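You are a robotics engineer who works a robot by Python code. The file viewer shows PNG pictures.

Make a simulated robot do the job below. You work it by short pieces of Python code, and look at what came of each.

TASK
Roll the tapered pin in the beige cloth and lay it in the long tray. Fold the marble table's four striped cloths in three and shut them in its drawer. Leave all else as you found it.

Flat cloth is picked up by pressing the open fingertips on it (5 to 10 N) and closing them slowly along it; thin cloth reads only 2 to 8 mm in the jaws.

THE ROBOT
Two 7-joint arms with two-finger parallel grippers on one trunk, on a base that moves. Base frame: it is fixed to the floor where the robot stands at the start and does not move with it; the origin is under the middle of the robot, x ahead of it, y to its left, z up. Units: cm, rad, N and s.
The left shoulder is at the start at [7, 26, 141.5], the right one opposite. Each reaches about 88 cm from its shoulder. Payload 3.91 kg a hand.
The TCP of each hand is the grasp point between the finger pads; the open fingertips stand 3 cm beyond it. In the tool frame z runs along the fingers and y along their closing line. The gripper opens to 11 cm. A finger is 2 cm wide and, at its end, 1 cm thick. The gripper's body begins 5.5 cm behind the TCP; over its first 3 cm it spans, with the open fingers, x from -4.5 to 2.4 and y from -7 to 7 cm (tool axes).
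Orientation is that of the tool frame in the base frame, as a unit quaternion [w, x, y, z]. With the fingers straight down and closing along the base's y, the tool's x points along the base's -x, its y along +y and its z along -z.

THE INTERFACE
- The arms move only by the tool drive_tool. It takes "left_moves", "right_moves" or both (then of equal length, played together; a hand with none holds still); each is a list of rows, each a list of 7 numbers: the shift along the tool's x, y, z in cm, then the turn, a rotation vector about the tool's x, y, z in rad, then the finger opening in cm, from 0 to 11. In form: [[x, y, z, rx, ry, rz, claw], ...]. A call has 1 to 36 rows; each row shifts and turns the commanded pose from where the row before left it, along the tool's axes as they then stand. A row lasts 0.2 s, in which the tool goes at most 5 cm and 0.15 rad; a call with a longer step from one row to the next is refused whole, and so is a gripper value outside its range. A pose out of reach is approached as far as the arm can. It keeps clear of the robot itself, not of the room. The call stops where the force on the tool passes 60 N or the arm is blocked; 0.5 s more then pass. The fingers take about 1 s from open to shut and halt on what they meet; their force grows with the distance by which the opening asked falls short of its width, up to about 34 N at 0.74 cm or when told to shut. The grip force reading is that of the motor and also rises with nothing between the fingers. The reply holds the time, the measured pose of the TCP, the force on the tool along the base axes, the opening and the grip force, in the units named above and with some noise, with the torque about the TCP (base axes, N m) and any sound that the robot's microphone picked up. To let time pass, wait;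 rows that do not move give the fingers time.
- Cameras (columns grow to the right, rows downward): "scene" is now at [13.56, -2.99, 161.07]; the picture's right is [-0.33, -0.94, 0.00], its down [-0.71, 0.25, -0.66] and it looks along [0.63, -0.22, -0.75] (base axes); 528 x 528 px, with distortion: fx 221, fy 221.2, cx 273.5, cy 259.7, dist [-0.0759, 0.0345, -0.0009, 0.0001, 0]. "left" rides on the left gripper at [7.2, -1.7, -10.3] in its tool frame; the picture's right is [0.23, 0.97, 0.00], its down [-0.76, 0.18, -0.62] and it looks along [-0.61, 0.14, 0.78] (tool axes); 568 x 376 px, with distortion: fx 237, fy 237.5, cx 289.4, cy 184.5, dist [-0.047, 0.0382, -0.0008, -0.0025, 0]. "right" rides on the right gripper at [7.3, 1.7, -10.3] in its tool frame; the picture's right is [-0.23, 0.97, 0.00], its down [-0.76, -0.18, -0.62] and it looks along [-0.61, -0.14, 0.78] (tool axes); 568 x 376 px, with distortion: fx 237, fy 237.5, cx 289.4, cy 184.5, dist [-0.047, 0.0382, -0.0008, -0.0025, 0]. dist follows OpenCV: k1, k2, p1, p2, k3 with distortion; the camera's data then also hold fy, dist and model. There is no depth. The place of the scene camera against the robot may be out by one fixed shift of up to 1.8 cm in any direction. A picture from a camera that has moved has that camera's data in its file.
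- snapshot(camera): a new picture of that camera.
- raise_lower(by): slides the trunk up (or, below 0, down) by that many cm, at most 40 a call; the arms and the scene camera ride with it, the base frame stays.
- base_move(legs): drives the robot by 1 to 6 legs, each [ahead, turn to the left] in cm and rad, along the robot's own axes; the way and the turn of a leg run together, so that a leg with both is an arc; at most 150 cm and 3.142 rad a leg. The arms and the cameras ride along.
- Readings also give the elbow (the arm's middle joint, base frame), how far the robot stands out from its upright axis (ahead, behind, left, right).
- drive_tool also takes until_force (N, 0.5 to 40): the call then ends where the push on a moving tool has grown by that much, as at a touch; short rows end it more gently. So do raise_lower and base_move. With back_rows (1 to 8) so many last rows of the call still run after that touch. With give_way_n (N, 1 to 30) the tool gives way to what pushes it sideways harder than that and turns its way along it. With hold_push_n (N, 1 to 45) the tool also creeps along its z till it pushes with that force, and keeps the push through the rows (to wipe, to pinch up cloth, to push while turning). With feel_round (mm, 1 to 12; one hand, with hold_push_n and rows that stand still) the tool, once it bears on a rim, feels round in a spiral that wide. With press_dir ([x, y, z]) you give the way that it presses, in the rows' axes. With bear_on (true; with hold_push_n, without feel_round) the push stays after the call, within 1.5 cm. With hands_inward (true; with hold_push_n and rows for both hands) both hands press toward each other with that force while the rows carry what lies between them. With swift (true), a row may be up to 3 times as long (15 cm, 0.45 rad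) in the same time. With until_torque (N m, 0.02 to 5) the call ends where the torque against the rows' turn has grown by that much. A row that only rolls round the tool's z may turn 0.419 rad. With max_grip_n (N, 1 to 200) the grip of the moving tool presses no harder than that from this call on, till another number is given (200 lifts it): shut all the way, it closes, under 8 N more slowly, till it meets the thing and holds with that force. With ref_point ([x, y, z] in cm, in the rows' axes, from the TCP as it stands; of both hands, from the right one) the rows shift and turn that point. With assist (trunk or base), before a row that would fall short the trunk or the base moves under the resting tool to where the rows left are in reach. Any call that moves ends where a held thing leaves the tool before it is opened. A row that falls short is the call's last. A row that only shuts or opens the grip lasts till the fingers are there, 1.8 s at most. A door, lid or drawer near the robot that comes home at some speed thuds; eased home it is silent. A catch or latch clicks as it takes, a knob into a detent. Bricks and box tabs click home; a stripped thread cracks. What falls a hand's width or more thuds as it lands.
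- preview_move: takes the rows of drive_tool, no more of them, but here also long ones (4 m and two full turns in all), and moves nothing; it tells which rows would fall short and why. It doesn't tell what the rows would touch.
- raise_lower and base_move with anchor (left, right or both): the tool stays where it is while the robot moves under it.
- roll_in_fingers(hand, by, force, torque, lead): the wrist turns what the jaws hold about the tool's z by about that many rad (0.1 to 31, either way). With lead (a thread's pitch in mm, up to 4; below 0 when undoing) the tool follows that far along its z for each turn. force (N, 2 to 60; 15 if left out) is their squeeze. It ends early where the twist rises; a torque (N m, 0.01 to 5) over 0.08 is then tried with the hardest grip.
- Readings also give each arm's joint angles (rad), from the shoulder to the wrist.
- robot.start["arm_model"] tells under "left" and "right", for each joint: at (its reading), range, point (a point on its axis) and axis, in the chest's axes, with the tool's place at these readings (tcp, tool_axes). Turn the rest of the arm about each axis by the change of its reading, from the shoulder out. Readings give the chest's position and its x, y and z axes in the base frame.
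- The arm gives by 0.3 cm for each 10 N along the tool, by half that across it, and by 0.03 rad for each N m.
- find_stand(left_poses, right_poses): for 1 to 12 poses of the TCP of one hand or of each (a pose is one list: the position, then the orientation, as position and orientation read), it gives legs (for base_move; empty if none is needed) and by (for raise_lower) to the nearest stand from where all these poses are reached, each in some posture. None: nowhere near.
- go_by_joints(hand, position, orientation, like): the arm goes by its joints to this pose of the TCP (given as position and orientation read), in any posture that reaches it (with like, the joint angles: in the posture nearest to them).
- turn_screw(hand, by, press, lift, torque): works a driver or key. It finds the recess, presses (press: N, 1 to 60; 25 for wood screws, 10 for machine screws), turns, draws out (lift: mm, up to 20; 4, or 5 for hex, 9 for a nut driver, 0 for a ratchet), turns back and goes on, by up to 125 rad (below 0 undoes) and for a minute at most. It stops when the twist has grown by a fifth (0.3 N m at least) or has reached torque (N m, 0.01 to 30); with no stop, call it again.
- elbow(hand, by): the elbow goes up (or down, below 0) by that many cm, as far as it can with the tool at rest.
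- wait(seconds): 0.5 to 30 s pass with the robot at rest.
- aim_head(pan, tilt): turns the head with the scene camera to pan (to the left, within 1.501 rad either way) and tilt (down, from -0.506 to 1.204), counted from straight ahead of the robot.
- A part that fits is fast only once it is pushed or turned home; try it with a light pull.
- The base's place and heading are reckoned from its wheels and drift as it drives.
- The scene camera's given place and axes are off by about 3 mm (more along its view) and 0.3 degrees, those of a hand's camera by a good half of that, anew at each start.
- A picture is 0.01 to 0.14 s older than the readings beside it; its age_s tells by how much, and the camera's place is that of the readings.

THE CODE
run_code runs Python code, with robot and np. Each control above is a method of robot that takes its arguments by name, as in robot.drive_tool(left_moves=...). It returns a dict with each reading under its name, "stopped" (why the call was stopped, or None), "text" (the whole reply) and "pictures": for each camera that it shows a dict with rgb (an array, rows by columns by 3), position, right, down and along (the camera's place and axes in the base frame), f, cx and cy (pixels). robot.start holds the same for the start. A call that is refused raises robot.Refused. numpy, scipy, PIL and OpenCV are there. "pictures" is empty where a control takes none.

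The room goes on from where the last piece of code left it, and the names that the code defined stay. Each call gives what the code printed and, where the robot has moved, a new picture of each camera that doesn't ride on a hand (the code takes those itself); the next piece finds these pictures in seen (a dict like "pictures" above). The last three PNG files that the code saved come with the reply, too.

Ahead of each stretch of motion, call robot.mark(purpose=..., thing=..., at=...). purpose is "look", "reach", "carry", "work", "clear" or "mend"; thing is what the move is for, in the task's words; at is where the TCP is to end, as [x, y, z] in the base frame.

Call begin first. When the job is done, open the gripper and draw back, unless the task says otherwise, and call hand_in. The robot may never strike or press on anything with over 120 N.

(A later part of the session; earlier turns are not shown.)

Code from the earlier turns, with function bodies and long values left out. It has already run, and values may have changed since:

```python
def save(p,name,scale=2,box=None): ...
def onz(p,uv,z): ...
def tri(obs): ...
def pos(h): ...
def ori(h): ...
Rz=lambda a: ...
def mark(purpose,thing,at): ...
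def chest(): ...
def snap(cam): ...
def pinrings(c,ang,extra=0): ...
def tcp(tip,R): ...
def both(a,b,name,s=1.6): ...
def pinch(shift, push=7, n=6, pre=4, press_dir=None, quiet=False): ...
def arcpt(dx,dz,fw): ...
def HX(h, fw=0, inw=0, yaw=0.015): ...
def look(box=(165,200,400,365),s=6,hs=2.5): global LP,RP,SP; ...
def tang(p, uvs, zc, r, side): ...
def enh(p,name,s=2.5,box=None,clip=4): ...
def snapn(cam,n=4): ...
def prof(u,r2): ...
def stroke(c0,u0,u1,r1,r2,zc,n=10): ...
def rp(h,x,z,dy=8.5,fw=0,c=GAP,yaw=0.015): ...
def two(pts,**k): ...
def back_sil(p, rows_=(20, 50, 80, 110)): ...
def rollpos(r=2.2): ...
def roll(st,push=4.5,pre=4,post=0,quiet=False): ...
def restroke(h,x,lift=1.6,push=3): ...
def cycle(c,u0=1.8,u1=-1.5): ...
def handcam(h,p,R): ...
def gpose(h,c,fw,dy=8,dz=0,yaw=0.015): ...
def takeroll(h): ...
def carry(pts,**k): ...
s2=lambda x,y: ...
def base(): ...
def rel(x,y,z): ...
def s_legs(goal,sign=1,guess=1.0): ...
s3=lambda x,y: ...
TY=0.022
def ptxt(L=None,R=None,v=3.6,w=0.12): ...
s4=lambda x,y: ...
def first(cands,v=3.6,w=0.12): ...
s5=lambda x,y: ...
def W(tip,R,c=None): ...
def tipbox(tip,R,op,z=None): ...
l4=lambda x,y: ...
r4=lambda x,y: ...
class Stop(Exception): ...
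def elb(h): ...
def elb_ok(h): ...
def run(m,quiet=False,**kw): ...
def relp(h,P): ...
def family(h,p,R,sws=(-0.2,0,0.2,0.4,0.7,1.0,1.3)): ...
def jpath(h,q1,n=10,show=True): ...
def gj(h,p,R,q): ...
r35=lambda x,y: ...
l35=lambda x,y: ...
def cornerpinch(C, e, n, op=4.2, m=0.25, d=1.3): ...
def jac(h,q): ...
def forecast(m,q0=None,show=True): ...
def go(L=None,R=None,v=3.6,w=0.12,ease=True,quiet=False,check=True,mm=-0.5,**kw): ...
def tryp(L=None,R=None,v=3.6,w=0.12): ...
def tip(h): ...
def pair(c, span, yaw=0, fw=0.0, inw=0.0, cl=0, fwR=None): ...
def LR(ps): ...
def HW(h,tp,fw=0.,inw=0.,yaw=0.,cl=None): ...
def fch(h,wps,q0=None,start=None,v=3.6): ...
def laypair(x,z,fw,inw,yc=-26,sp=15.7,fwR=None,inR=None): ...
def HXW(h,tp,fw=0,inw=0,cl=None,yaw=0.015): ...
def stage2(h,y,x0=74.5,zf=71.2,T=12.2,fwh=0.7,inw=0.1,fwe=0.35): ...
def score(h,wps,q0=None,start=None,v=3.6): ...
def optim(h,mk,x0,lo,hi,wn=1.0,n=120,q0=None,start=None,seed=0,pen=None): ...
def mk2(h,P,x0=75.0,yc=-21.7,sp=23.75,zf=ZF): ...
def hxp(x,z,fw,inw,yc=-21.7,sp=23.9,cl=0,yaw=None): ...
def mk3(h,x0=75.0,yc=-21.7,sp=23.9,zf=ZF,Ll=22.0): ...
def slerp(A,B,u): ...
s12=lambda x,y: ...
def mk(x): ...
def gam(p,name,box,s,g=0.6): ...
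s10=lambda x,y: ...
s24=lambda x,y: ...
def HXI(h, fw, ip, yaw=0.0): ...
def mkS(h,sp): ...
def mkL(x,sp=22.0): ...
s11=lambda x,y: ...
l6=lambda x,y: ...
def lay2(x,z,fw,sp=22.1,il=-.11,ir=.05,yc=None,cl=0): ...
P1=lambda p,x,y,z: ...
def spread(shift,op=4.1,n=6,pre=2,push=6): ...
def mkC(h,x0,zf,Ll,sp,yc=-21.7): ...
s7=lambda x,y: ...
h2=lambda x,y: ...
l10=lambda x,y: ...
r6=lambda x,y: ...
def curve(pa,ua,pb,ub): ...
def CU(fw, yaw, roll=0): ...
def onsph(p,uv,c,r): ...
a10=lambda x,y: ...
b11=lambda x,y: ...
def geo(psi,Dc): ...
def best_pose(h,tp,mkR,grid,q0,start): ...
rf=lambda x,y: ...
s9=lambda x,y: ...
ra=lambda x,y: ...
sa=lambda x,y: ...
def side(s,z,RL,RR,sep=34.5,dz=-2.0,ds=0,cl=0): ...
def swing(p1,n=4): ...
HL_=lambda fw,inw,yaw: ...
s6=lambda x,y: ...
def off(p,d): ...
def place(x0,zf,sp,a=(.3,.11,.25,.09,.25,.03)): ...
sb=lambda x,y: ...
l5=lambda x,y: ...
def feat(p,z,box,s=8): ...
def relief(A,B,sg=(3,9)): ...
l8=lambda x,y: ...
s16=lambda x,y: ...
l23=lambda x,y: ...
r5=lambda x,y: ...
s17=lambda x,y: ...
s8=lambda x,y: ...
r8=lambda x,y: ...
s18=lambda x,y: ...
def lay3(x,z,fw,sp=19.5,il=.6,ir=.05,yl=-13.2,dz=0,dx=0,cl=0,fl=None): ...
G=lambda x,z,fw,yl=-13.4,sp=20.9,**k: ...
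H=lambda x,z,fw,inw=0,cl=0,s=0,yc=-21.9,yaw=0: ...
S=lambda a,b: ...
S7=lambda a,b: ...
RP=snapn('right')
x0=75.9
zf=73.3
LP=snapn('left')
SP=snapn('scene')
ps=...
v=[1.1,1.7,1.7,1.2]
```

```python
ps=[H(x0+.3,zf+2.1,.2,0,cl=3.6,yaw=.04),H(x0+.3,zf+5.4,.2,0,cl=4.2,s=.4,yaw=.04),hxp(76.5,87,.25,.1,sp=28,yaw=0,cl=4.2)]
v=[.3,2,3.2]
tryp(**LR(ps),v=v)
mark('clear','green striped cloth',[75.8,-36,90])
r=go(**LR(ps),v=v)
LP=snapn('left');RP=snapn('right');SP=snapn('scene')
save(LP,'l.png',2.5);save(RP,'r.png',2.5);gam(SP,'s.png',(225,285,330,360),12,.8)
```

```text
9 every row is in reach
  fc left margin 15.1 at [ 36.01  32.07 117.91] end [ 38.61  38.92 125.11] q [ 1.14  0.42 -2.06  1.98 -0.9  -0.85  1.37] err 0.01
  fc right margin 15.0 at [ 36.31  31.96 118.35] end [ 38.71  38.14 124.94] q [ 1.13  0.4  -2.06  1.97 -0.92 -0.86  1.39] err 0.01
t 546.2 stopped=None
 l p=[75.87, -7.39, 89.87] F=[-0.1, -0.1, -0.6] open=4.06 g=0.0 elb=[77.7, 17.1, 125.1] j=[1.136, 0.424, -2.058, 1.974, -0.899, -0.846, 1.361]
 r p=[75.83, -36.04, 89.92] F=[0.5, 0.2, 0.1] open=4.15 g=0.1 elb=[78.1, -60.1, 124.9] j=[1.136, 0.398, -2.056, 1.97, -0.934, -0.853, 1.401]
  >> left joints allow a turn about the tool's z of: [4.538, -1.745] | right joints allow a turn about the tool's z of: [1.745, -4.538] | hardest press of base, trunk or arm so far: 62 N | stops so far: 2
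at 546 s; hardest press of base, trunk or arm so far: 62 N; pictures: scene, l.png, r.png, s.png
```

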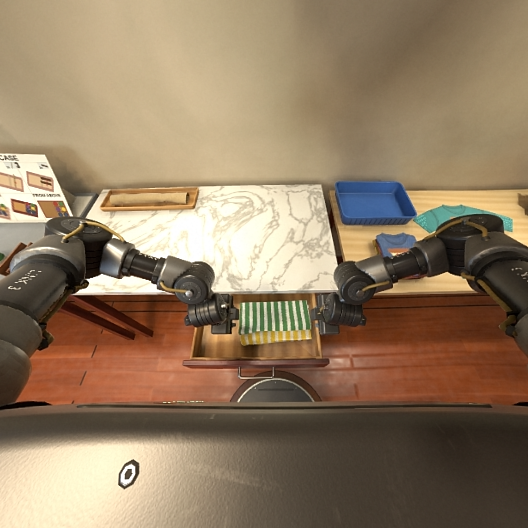

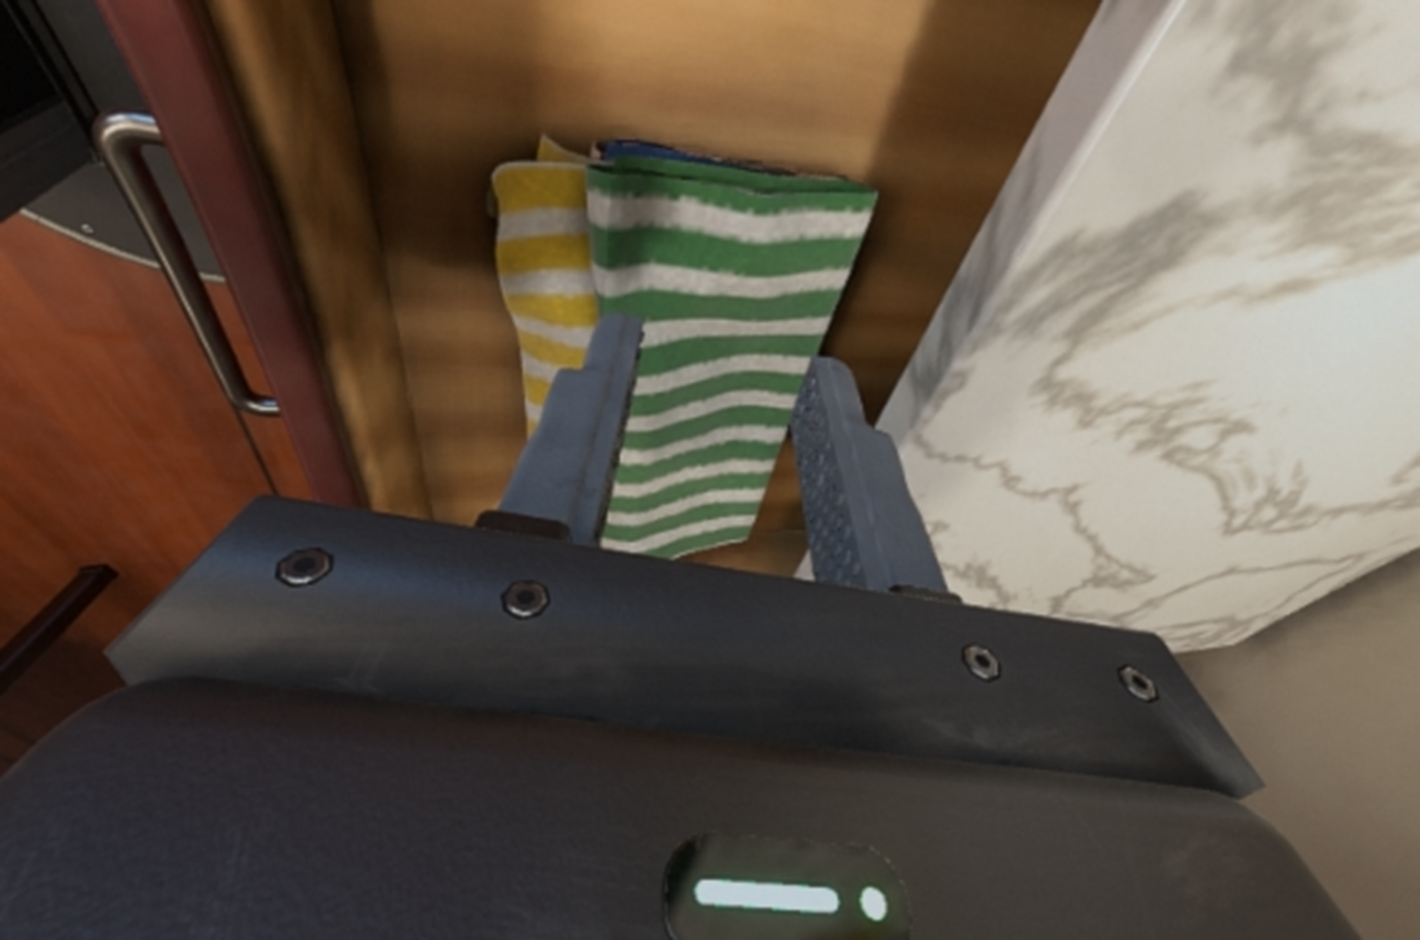

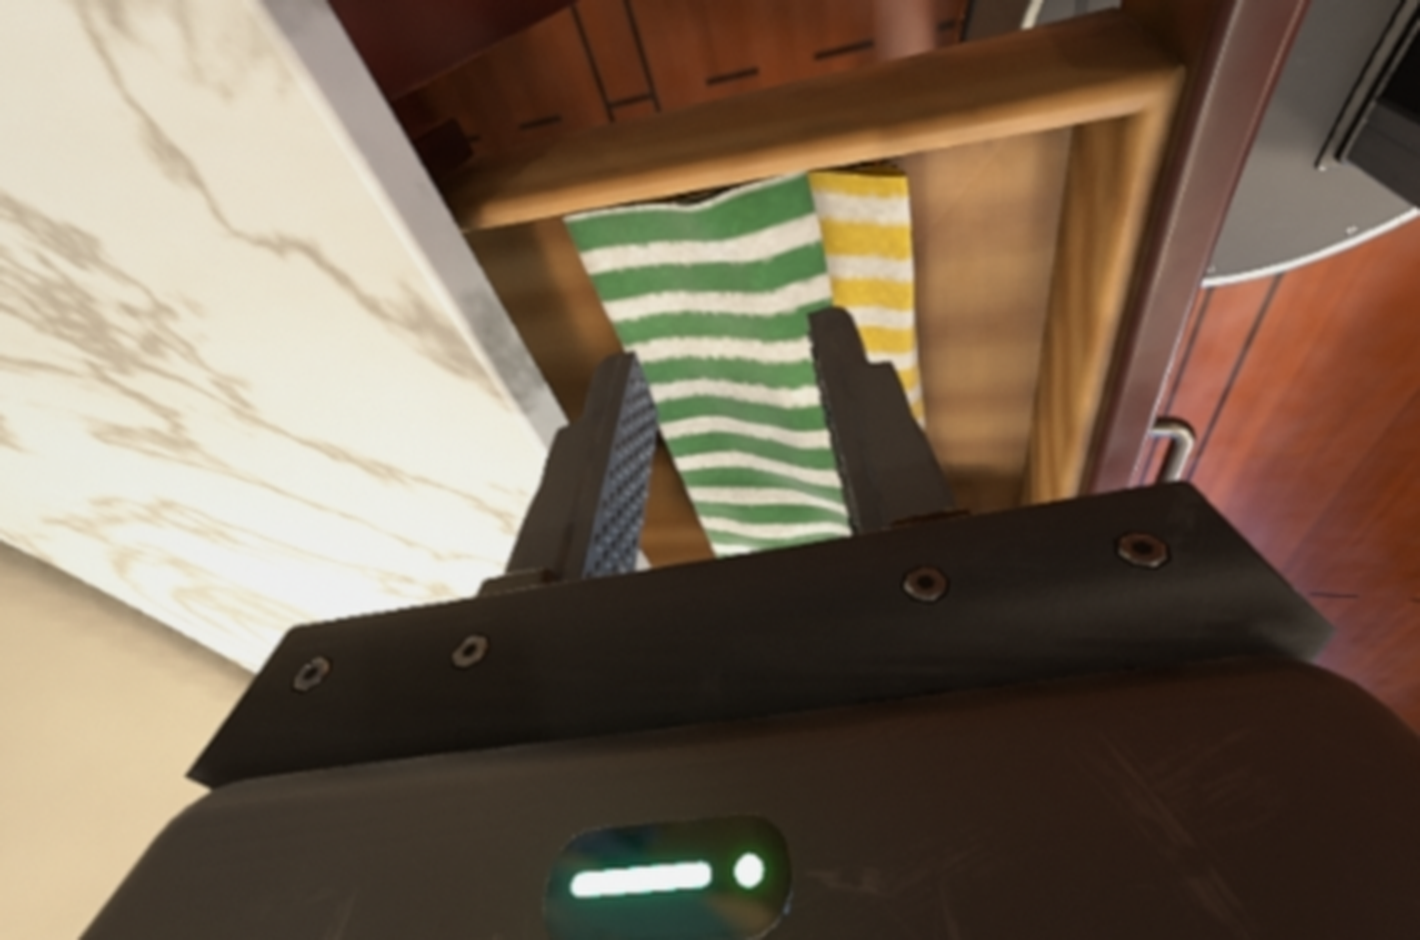

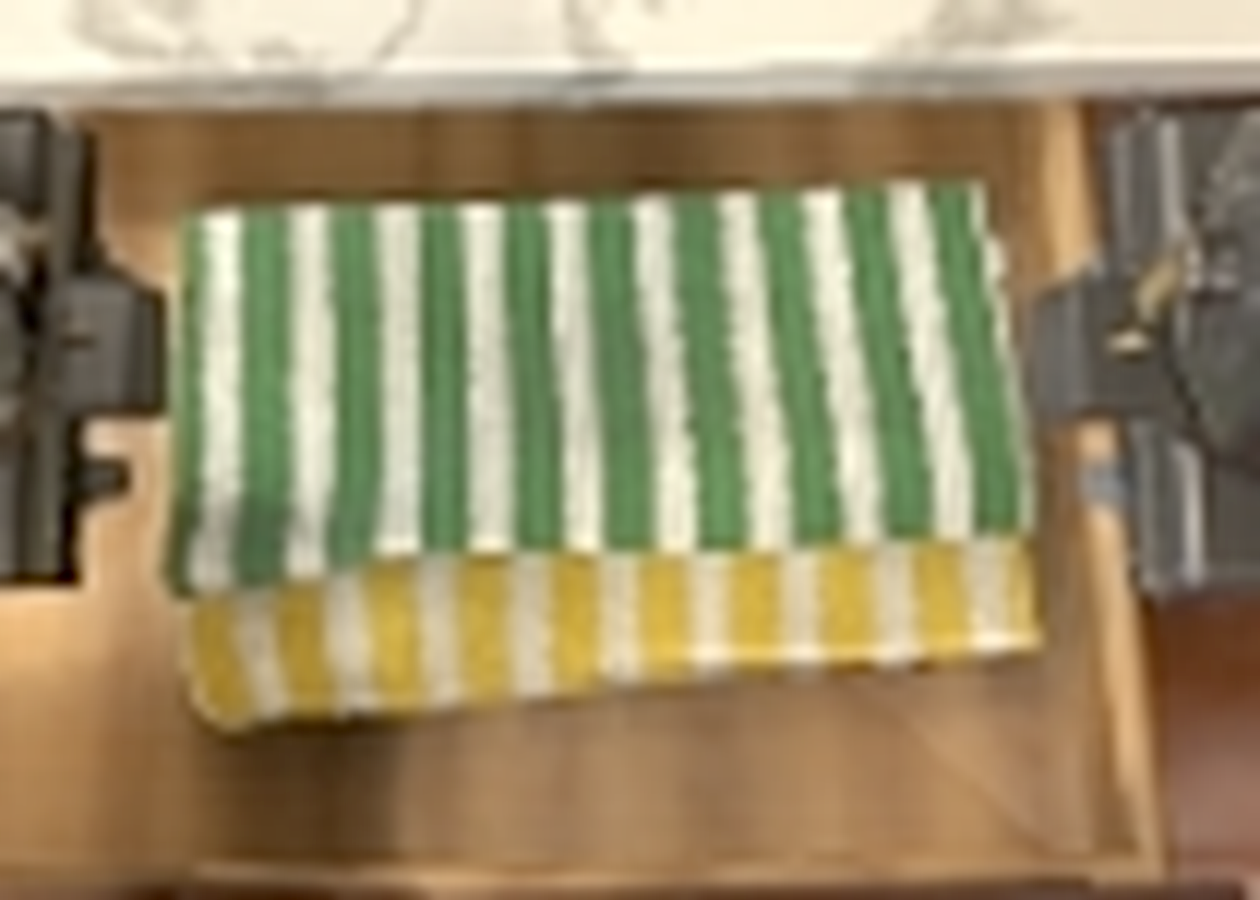

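```python
S12=lambda a,b:(225+a/12,285+b/12);h=lambda a,b:(a/2.5,b/2.5)
print('far L',tri([(LP,h(878,192)),(SP,S12(182,214))]))
print('near L',tri([(LP,h(587,167)),(SP,S12(170,597))]))
print('far R',tri([(RP,h(564,216)),(LP,h(746,541))]))
print('near R',tri([(RP,h(808,172)),(SP,S12(1033,538))]))
print('yel near R',tri([(RP,h(906,174)),(SP,S12(1040,645))]))
print(onz(LP,[h(105,135),h(150,230),h(235,395)],74.2), onz(RP,h(1185,435),74.2))
print(onz(SP,[S7(275,1030),S7(515,1028)],74.2))
print(base(),chest(),elb('left'),elb('right'))
```

```text
far L (array([87.29, -7.53, 73.16]), [array([-1.1,  0.1]), array([-0.1, -0.3])])
near L (array([74.06, -8.31, 73.64]), [array([-0.7, -0.4]), array([ 0.1, -0.2])])
far R (array([ 88.27, -34.75,  73.05]), [array([-0.6,  0.2]), array([-0.3, -0.1])])
near R (array([ 75.73, -35.74,  74.89]), [array([ 1.6, -0.7]), array([-0.1, -0.4])])
yel near R (array([ 72.12, -35.51,  75.85]), [array([ 1.2, -0.7]), array([-0.1, -0.3])])
[[ 59.11  -9.73  74.2 ]
 [ 59.01 -12.83  74.2 ]
 [ 59.27 -20.54  74.2 ]] [[ 59.38 -20.65  74.2 ]]
[[ 59.2   -9.55  74.2 ]
 [ 59.37 -21.48  74.2 ]]
[ 39.29 -22.1    0.  ] (array([ 39.12, -22.06, 141.37]), array([[ 1., -0.,  0.],
       [ 0.,  1., -0.],
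       [-0.,  0.,  1.]])) [ 38.49  39.12 125.1 ] [ 38.73  38.08 124.9 ]
at 546 s; hardest press of base, trunk or arm so far: 62 N; pictures: none, as the robot has not moved
```

```python
bar=np.array([59.25,-15.2,74.2]);d=Rz(TY)@np.array([1.,0,0])
def hp(fw,inw):
    Rh=HX('left',fw,inw,TY);z=Rh[:,2]
    L=[W([67,-9,87.5],HX('left',.42,.2,TY),3.4),W(bar-5.5*z+[1,0,4.5],HX('left',fw-.05,inw,TY),2.8),W(bar-3*z,Rh,2.8),W(bar+1.3*z,Rh,2.8)]
    return L,Rh,z
for fw,inw in ((.75,0),(.7,.35),(.65,.45),(.7,.55)):
    L,Rh,z=hp(fw,inw);print(fw,inw)
    f=tryp(L+[W(bar+1.3*z+27*d,Rh,0)],None,v=3)
    print('  wrist',f['left']['W'][[5,8,10,12,-1]].round(1).tolist(),'\n  q max',np.abs(f['left']['Q']).max(0).round(2),f['left']['Q'][:,5].min().round(2))
```

```text
0.75 0
23 every row is in reach
  fc left margin 0.5 at [ 25.    21.46 108.37] end [ 35.18  21.31 116.58] q [ 0.92 -0.08 -2.53  1.13 -0.33 -1.02  1.28] err 0.01
  wrist [[51.0, -8.7, 105.6], [42.4, -15.5, 99.8], [42.1, -15.6, 93.7], [45.3, -15.5, 89.3], [72.1, -14.9, 89.3]] 
  q max [1.12 0.45 2.55 2.2  0.89 1.94 1.37] -1.94
0.7 0.35
22 left hand would fall short: row 10, 11, 12, 13, 14, 15, 16, 17, 18, 19, 20, 21, 22 (row 10: joint 3, 5 at its end (1 is at the shoulder); short by 0.6 cm and 0.0 rad; ano
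  fc left margin -0.6 at [ 25.21  20.4  108.64] end [ 36.11  20.39 117.9 ] q [ 0.96 -0.1  -2.54  1.62 -1.36 -1.55  2.43] err 15.77
  wrist [[50.5, -5.3, 104.7], [44.0, -6.3, 97.5], [43.2, -8.3, 93.0], [45.9, -9.2, 92.8], [62.1, -9.6, 96.8]] 
  q max [1.12 0.45 2.54 2.19 1.46 1.88 2.43] -1.88
0.65 0.45
22 every row is in reach
  fc left margin -0.1 at [ 24.96  20.91 108.43] end [ 36.54  20.9  118.32] q [ 0.98 -0.09 -2.55  1.68 -1.34 -1.59  2.43] err 17.73
  wrist [[51.1, -4.1, 104.6], [44.9, -4.6, 97.9], [43.6, -7.4, 94.3], [46.1, -8.4, 94.2], [61.5, -8.8, 97.7]] 
  q max [1.12 0.45 2.55 2.19 1.46 1.91 2.43] -1.91
0.7 0.55
22 every row is in reach
  fc left margin 1.0 at [ 25.72  22.03 108.69] end [ 36.19  22.02 117.65] q [ 0.96 -0.06 -2.56  1.7  -1.37 -1.7   2.41] err 18.92
  wrist [[51.0, -2.9, 104.0], [44.8, -4.4, 97.9], [42.7, -6.3, 94.1], [45.3, -7.1, 94.1], [60.6, -7.5, 97.5]] 
  q max [1.12 0.44 2.56 2.19 1.46 2.   2.41] -2.0
at 546 s; hardest press of base, trunk or arm so far: 62 N; pictures: scene
```

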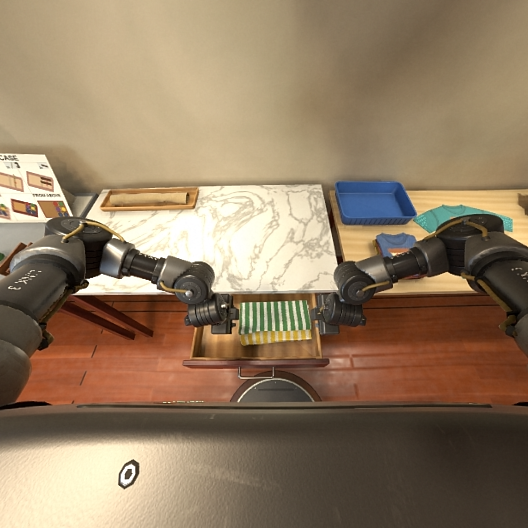

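```python
def hp(fw,inw,y,fe=.75):
    bar=np.array([59.25+(-15.2-y)*TY,y,74.2])
    Rh=HX('left',fw,inw,TY);z=Rh[:,2]
    L=[W([67,-9,87.5],HX('left',.3,inw,TY),3.4),W(bar-8*z+[1,0,1],Rh,2.8),W(bar-3*z,Rh,2.8),W(bar+1.3*z,Rh,2.8)]
    P=[]
    for s,f in ((9,fw+(fe-fw)*.4),(18,fw+(fe-fw)*.8),(25,fe),(27,fe)):
        Rk=HX('left',f,inw,TY);P.append(W(bar+1.3*Rk[:,2]+s*d,Rk,0))
    return L,P
for fw,inw,y in ((.3,0,-13),(.3,.1,-13),(.25,.15,-14),(.35,.05,-13),(.2,.1,-13)):
    L,P=hp(fw,inw,y);print(fw,inw,y)
    f=tryp(L+P,None,v=3)
    print('  wrist',f['left']['W'][[5,8,10,12,-1]].round(1).tolist(),'\n  q max',np.abs(f['left']['Q']).max(0).round(2),f['left']['Q'][:,5].min().round(2))
```

```text
0.3 0 -13
21 left hand would fall short: row 6, 7 (row 6: joint 3, 5 at its end (1 is at the shoulder); short by 2.2 cm and 0.0 rad; another posture of the arm reaches the last pose; 
  fc left margin -3.8 at [ 35.13  13.23 119.57] end [ 35.62  23.24 116.8 ] q [ 0.93 -0.03 -2.55  1.18 -0.27 -1.04  1.23] err 1.63
  wrist [[55.5, -11.6, 106.8], [51.5, -13.2, 100.7], [52.7, -13.1, 94.3], [55.6, -13.1, 93.2], [72.1, -12.7, 89.4]] 
  q max [1.17 0.4  2.55 2.14 1.42 1.17 2.71] -1.17
0.3 0.1 -13
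21 left hand would fall short: row 6, 7 (row 6: joint 3, 5 at its end (1 is at the shoulder); short by 1.1 cm and 0.0 rad; another posture of the arm reaches the last pose; 
  fc left margin -0.3 at [ 35.07  16.69 117.81] end [ 35.08  27.06 116.04] q [ 0.91  0.07 -2.52  1.22  0.08 -1.    0.9 ] err 0.95
  wrist [[54.8, -8.7, 106.6], [51.5, -10.5, 100.3], [52.7, -11.0, 94.1], [55.7, -11.0, 93.1], [72.1, -10.7, 89.3]] 
  q max [1.12 0.41 2.56 2.18 1.45 1.22 2.69] -1.22
0.25 0.15 -14
21 every row is in reach
  fc left margin 4.3 at [ 35.38  21.32 116.81] end [ 34.74  27.46 115.68] q [ 0.89  0.09 -2.52  1.21  0.17 -0.96  0.81] err 0.01
  wrist [[55.1, -7.9, 106.7], [52.9, -10.1, 100.4], [53.8, -11.0, 94.2], [56.5, -11.0, 93.3], [72.2, -10.6, 89.2]] 
  q max [1.12 0.42 2.55 2.18 1.41 1.23 2.45] -1.23
0.35 0.05 -13
21 left hand would fall short: row 6, 7 (row 6: joint 3, 5 at its end (1 is at the shoulder); short by 3.2 cm and 0.017 rad; another posture of the arm reaches the last pose
  fc left margin -2.9 at [ 33.91  14.14 117.6 ] end [ 35.55  25.07 116.58] q [ 0.93  0.02 -2.54  1.21 -0.1  -1.03  1.08] err 2.91
  wrist [[55.1, -10.2, 106.5], [50.5, -11.8, 100.2], [51.6, -12.1, 94.0], [54.9, -12.1, 92.9], [72.1, -11.7, 89.3]] 
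  q max [1.13 0.41 2.56 2.16 1.45 1.21 2.73] -1.21
0.2 0.1 -13
21 every row is in reach
  fc left margin 5.2 at [ 35.97  22.21 117.36] end [ 35.15  26.94 116.11] q [ 0.91  0.07 -2.53  1.22  0.07 -1.    0.91] err 0.01
  wrist [[55.8, -8.8, 107.0], [54.2, -10.5, 100.4], [54.9, -11.0, 94.5], [57.3, -11.0, 93.6], [72.1, -10.7, 89.3]] 
  q max [1.12 0.42 2.55 2.17 1.43 1.14 2.45] -1.14
at 546 s; hardest press of base, trunk or arm so far: 62 N; pictures: scene
```

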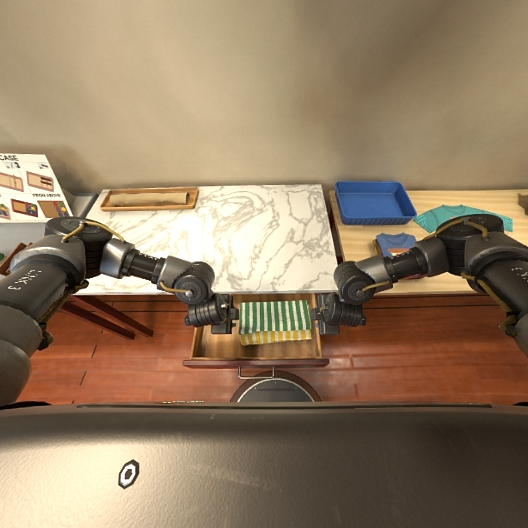

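```python
fw0,inw=.18,.17
bar=np.array([59.2,-13.2,74.2])
Rh=HX('left',fw0,inw,TY);z=Rh[:,2]
L=[W([67,-9.5,85.5],HX('left',.22,inw,TY),3.2),W([60,-11.8,82.3],Rh,2.6),W(bar-3*z+[-.2,0,0],Rh,2.5)]
def pushw(bar,fe=.75):
    P=[]
    for s,f in ((3,fw0+.03),(10,fw0+(fe-fw0)*.45),(18,fw0+(fe-fw0)*.85),(24.8,fe)):
        Rk=HX('left',f,inw,TY);P.append(W(bar+1.3*Rk[:,2]+s*d,Rk,1.3))
    return P
f=tryp(L+[W(bar+1.3*z,Rh,2.5)]+pushw(bar),None,v=3)
print(np.abs(f['left']['Q']).max(0).round(2))
mark('reach','drawer',L[-1][0])
r=go(L,None,v=[3,2.6,2])
LP=snapn('left');SP=snap('scene');save(LP,'l.png',2.5);save(SP,'s.png',6,(170,260,350,410));print(tip('left'))
```

```text
19 every row is in reach
  fc left margin 12.5 at [ 33.66  29.48 114.74] end [ 33.66  29.48 114.74] q [ 0.86  0.14 -2.5   1.27  0.32 -0.98  0.66] err 0.01
[1.12 0.42 2.53 2.11 0.9  1.18 1.47]
t 548.9 stopped=None
 l p=[57.92, -12.19, 79.95] F=[0.2, 0.2, -0.4] open=2.55 g=0.2 elb=[70.1, 12.8, 113.4] j=[0.764, 0.293, -2.297, 1.88, -0.326, -1.14, 1.059]
  >> left joints allow a turn about the tool's z of: [4.363, -4.712] | hardest press of base, trunk or arm so far: 62 N | stops so far: 2
[ 58.48 -12.69  77.05]
at 549 s; hardest press of base, trunk or arm so far: 62 N; pictures: scene, l.png, s.png
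```

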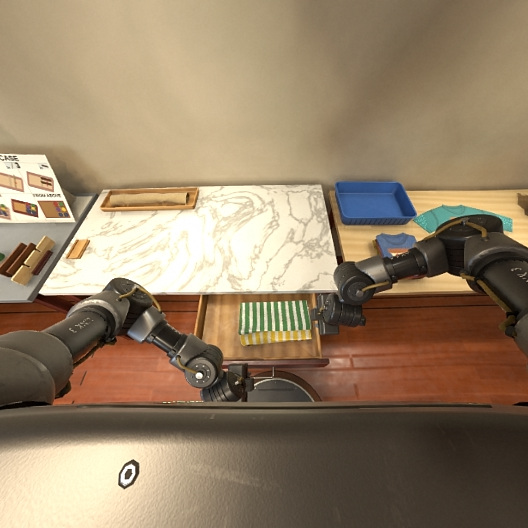

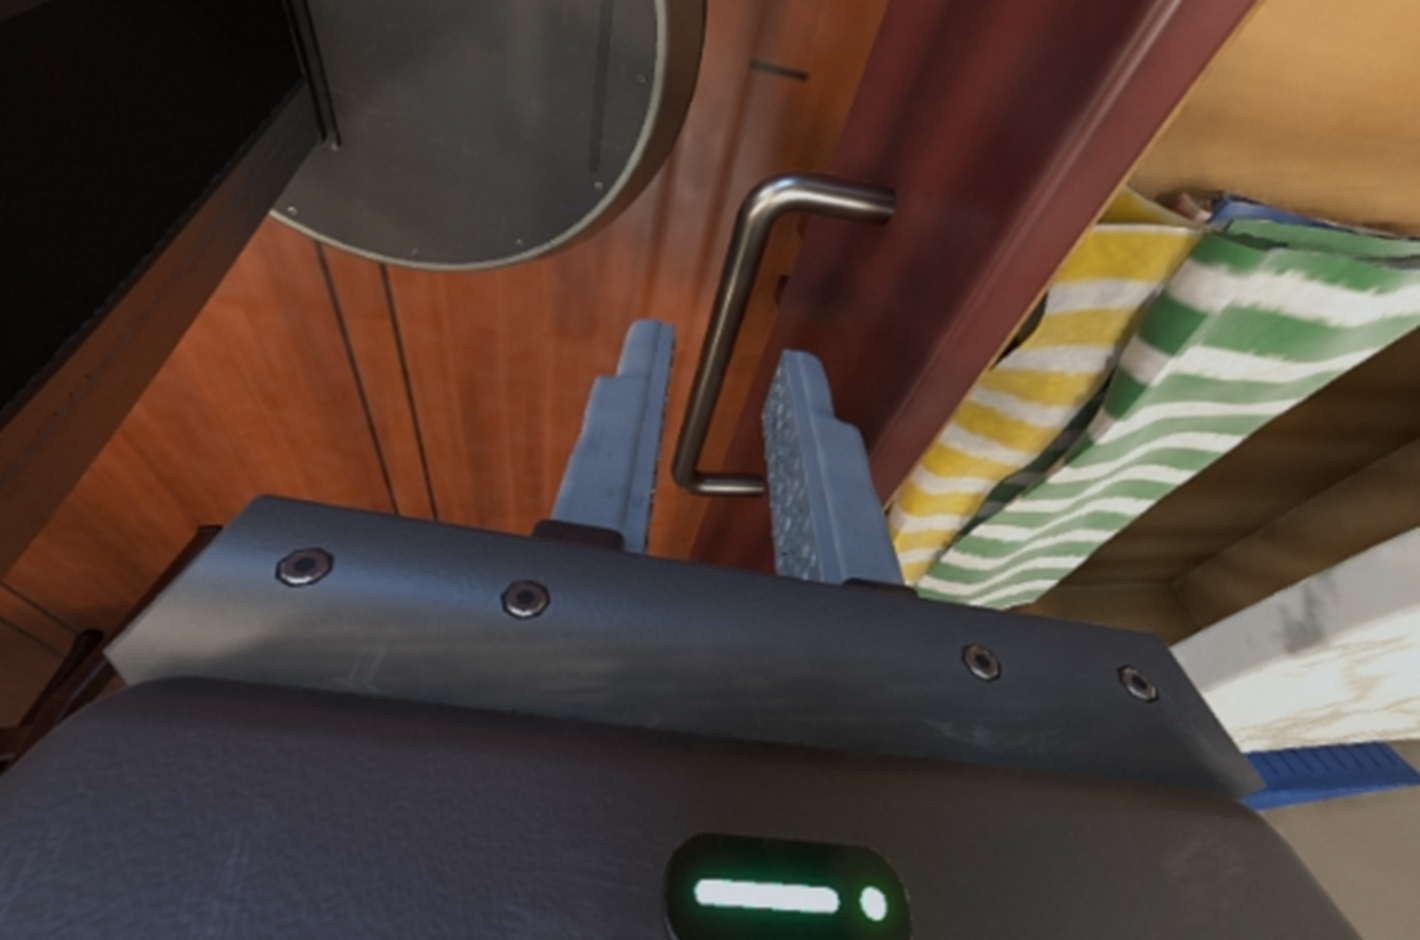

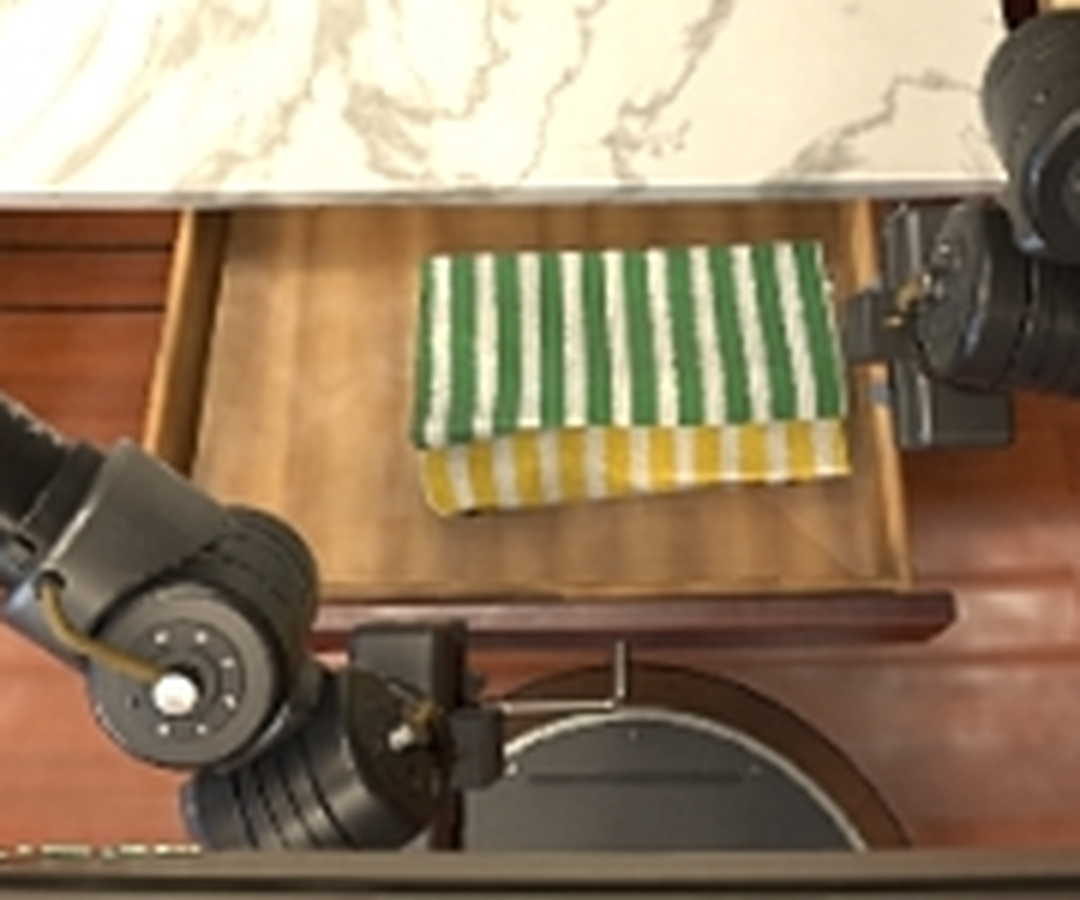

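```python
b=onz(LP,[h(745,250),h(722,330),h(695,430)],74.2);print(b, onz(LP,h(893,205),74.2))
bx=b[1,0]
assert abs(bx-59.2)<.4
bar=np.array([bx,-13.2,74.2])
mark('reach','drawer',tcp(bar+1.3*z,Rh))
r=go([W(bar+1.3*z+[-.15,0,0],Rh,2.4),W(bar+1.3*z+[-.1,0,0],Rh,1.3)],None,v=[1.6,.04],until_force=8)
LP=snap('left');save(LP,'l.png',2.5)
```

```text
[[ 59.25 -11.14  74.2 ]
 [ 59.28 -13.83  74.2 ]
 [ 59.4  -18.25  74.2 ]] [[62.83 -9.19 74.2 ]]
t 551.8 stopped=None
 l p=[58.8, -12.91, 75.79] F=[0.4, 0.3, -0.1] open=1.28 g=0.3 elb=[67.6, 12.9, 111.5] j=[0.677, 0.3, -2.234, 1.709, -0.225, -1.028, 0.881]
  >> left joints allow a turn about the tool's z of: [4.363, -4.538] | hardest press of base, trunk or arm so far: 62 N | stops so far: 2
at 552 s; hardest press of base, trunk or arm so far: 62 N; pictures: scene, l.png
```

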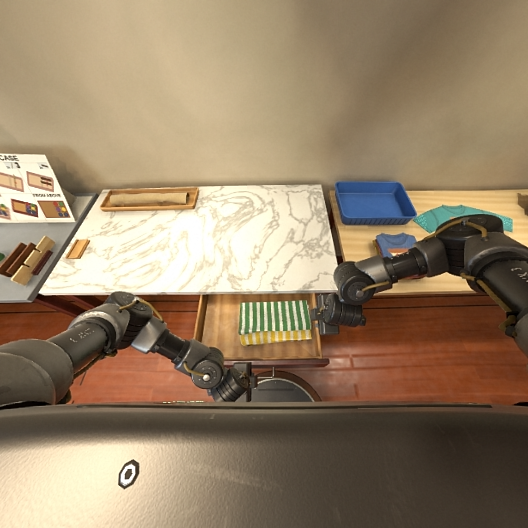

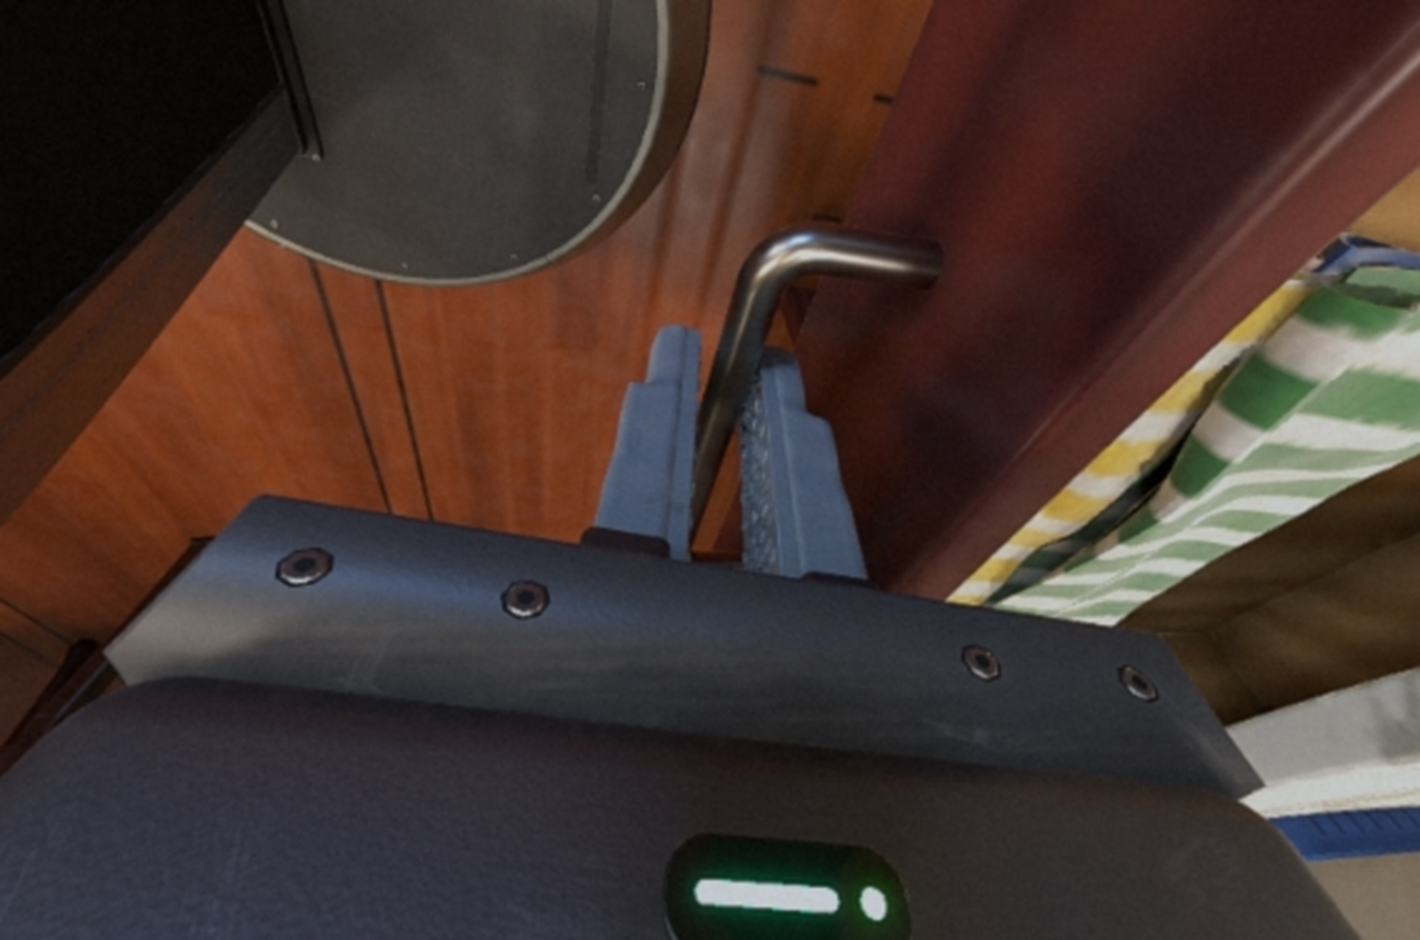

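```python
P=pushw(bar)
tryp(P,None,v=2.0)
mark('work','drawer',P[-1][0])
r=go(P,None,v=2.0)
LP=snap('left');RP=snap('right');save(LP,'l.png',2.5);save(RP,'r.png',2.5);print(tip('left'))
```

```text
14 every row is in reach
  fc left margin 12.4 at [ 33.69  29.4  114.82] end [ 33.69  29.4  114.82] q [ 0.86  0.14 -2.51  1.26  0.31 -0.98  0.67] err 0.01
t 555.0 stopped=None
 l p=[82.7, -12.36, 75.25] F=[-4.6, -1.7, -5.9] open=1.36 g=3.5 elb=[67.9, 11.5, 111.3] j=[0.675, 0.267, -2.15, 1.25, 0.452, -0.873, 0.194]
  >> left joints allow a turn about the tool's z of: [3.665, -4.538] | hardest press of base, trunk or arm so far: 62 N | stops so far: 2
[ 84.7  -12.83  73.07]
at 555 s; hardest press of base, trunk or arm so far: 62 N; pictures: scene, l.png, r.png
```

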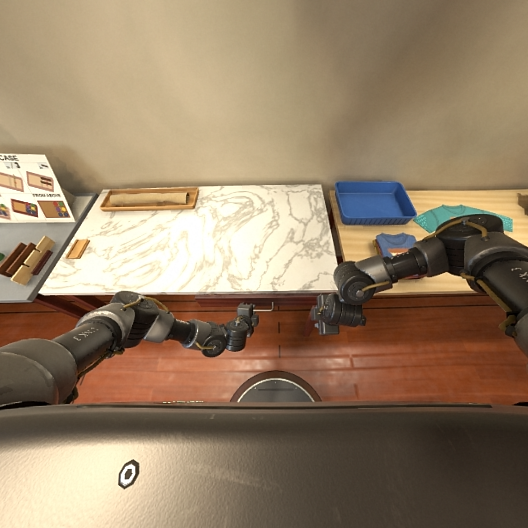

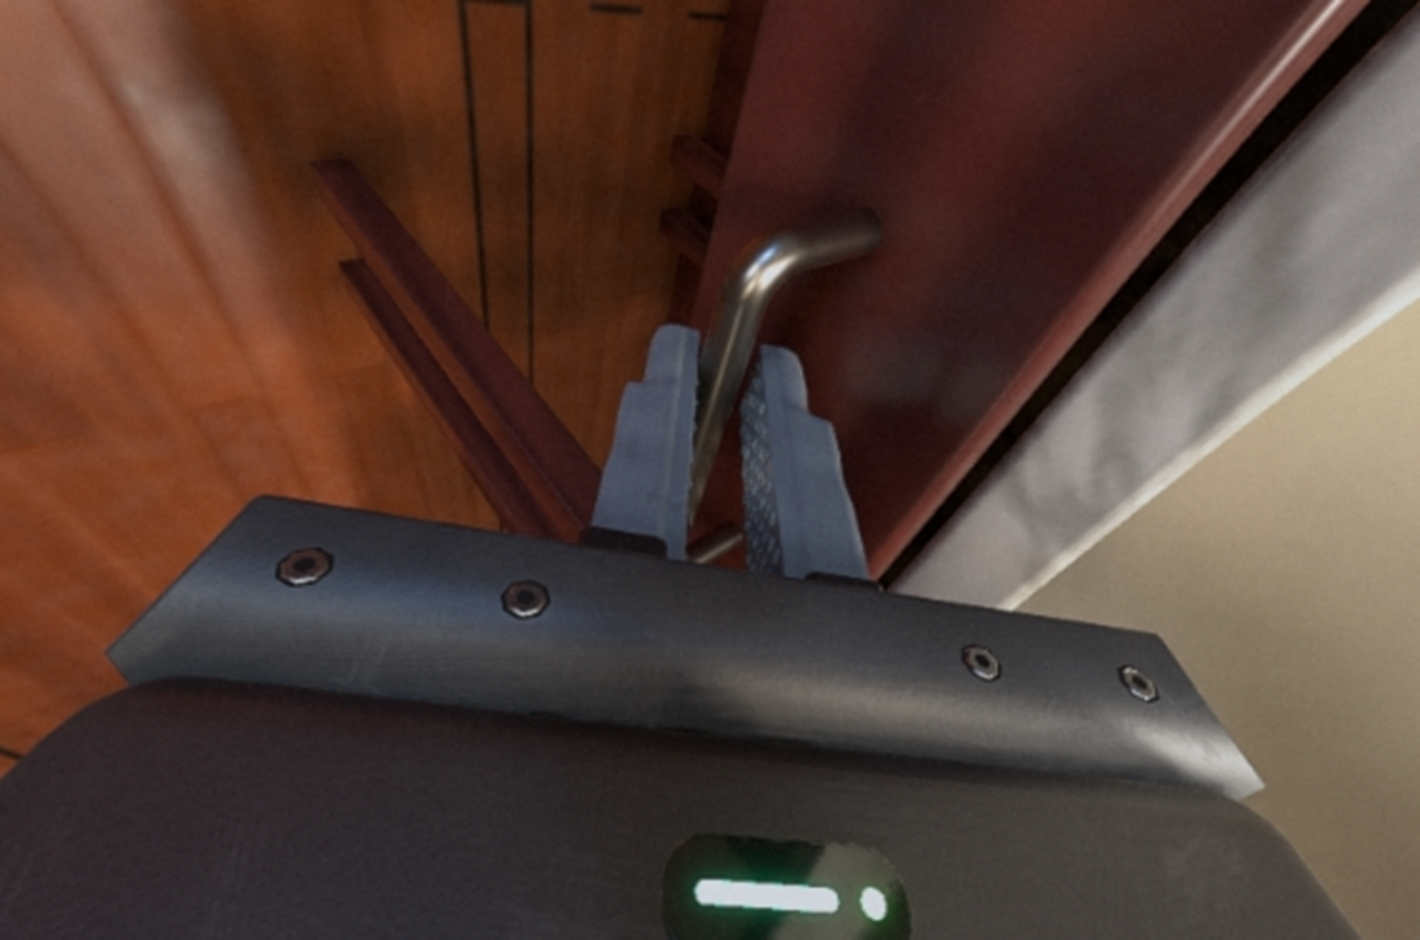

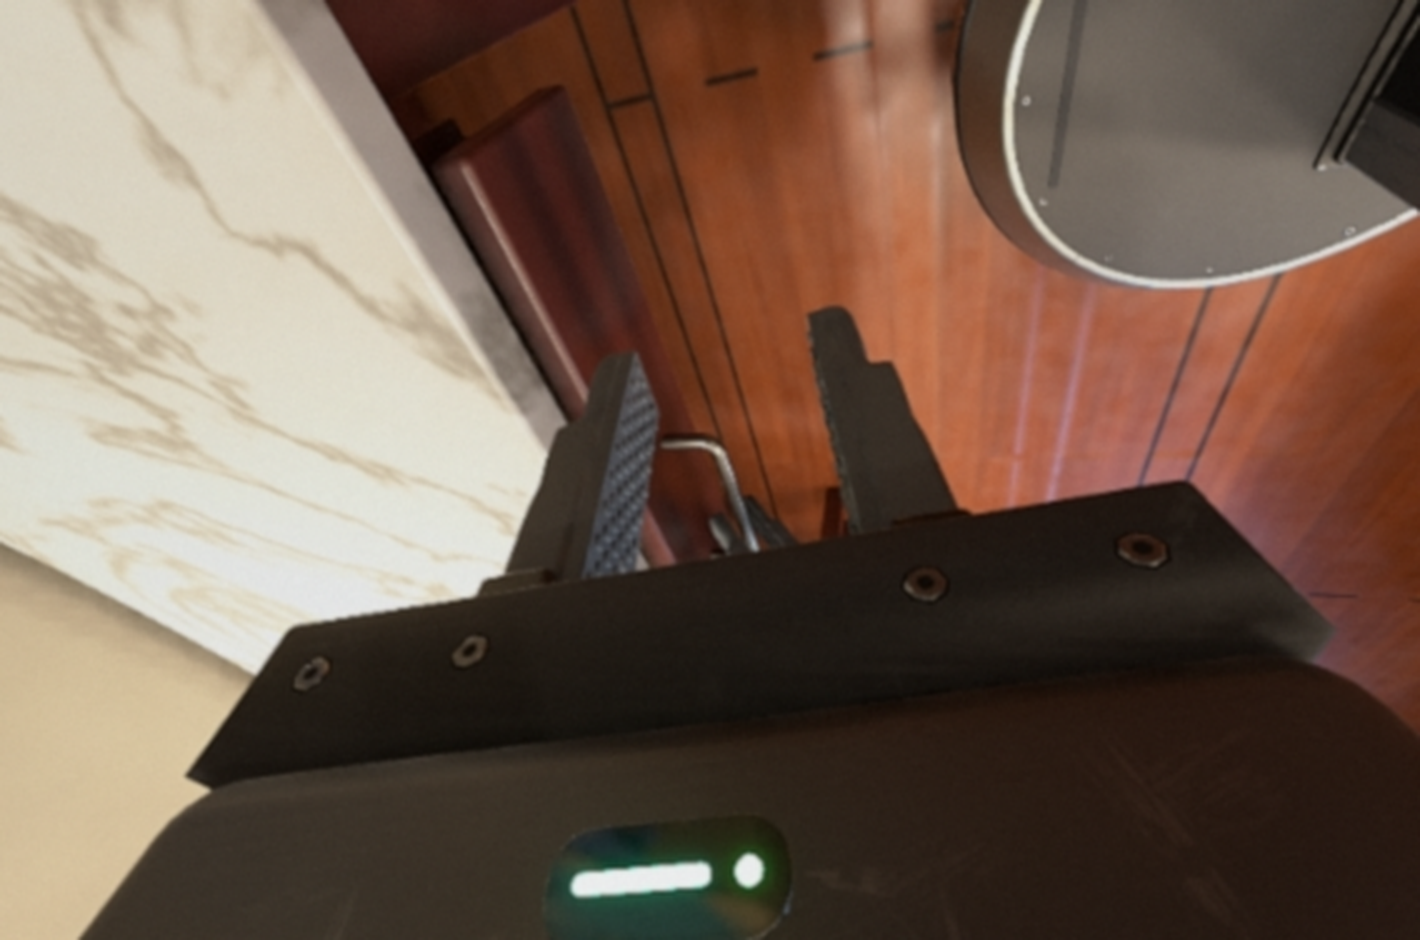

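```python
dt=ori('left').T@d
rows=[[*map(float,dt*s),0,0,0,1.3] for s in [.45]*4+[.3]*8]
mark('work','drawer',pos('left')+2.7*d)
r=run({'left_moves':rows},until_force=8)
print(tip('left'))
LP=snapn('left');RP=snapn('right');gam(LP,'l.png',(0,0,568,376),2.5,.7);gam(RP,'r.png',(0,0,568,376),2.5,.7)
print(onz(LP,[h(750,300),h(722,380)],74.2))
```

```text
t 557.6 stopped=stopped in row 10 (left hand): the force on the tool changed by as much as was asked; the commanded pose now lies on the row's line, as far along as the tool got
 l p=[85.38, -12.3, 75.15] F=[-2.6, -0.5, -4.7] open=1.33 g=2.3 elb=[68.4, 11.1, 111.5] j=[0.682, 0.258, -2.086, 1.187, 0.37, -0.813, 0.211]
  >> left joints allow a turn about the tool's z of: [3.84, -4.538] | heard: thud | hardest press of base, trunk or arm so far: 62 N | stops so far: 2 | stopped in row 10 (left hand): the force on the tool changed by as much as was asked; the commanded pose now lies on the row's line, as far along as the tool got
[ 87.38 -12.76  72.97]
[[ 86.27  -9.84  74.2 ]
 [ 86.17 -11.92  74.2 ]]
at 558 s; hardest press of base, trunk or arm so far: 62 N; pictures: scene, l.png, r.png
```

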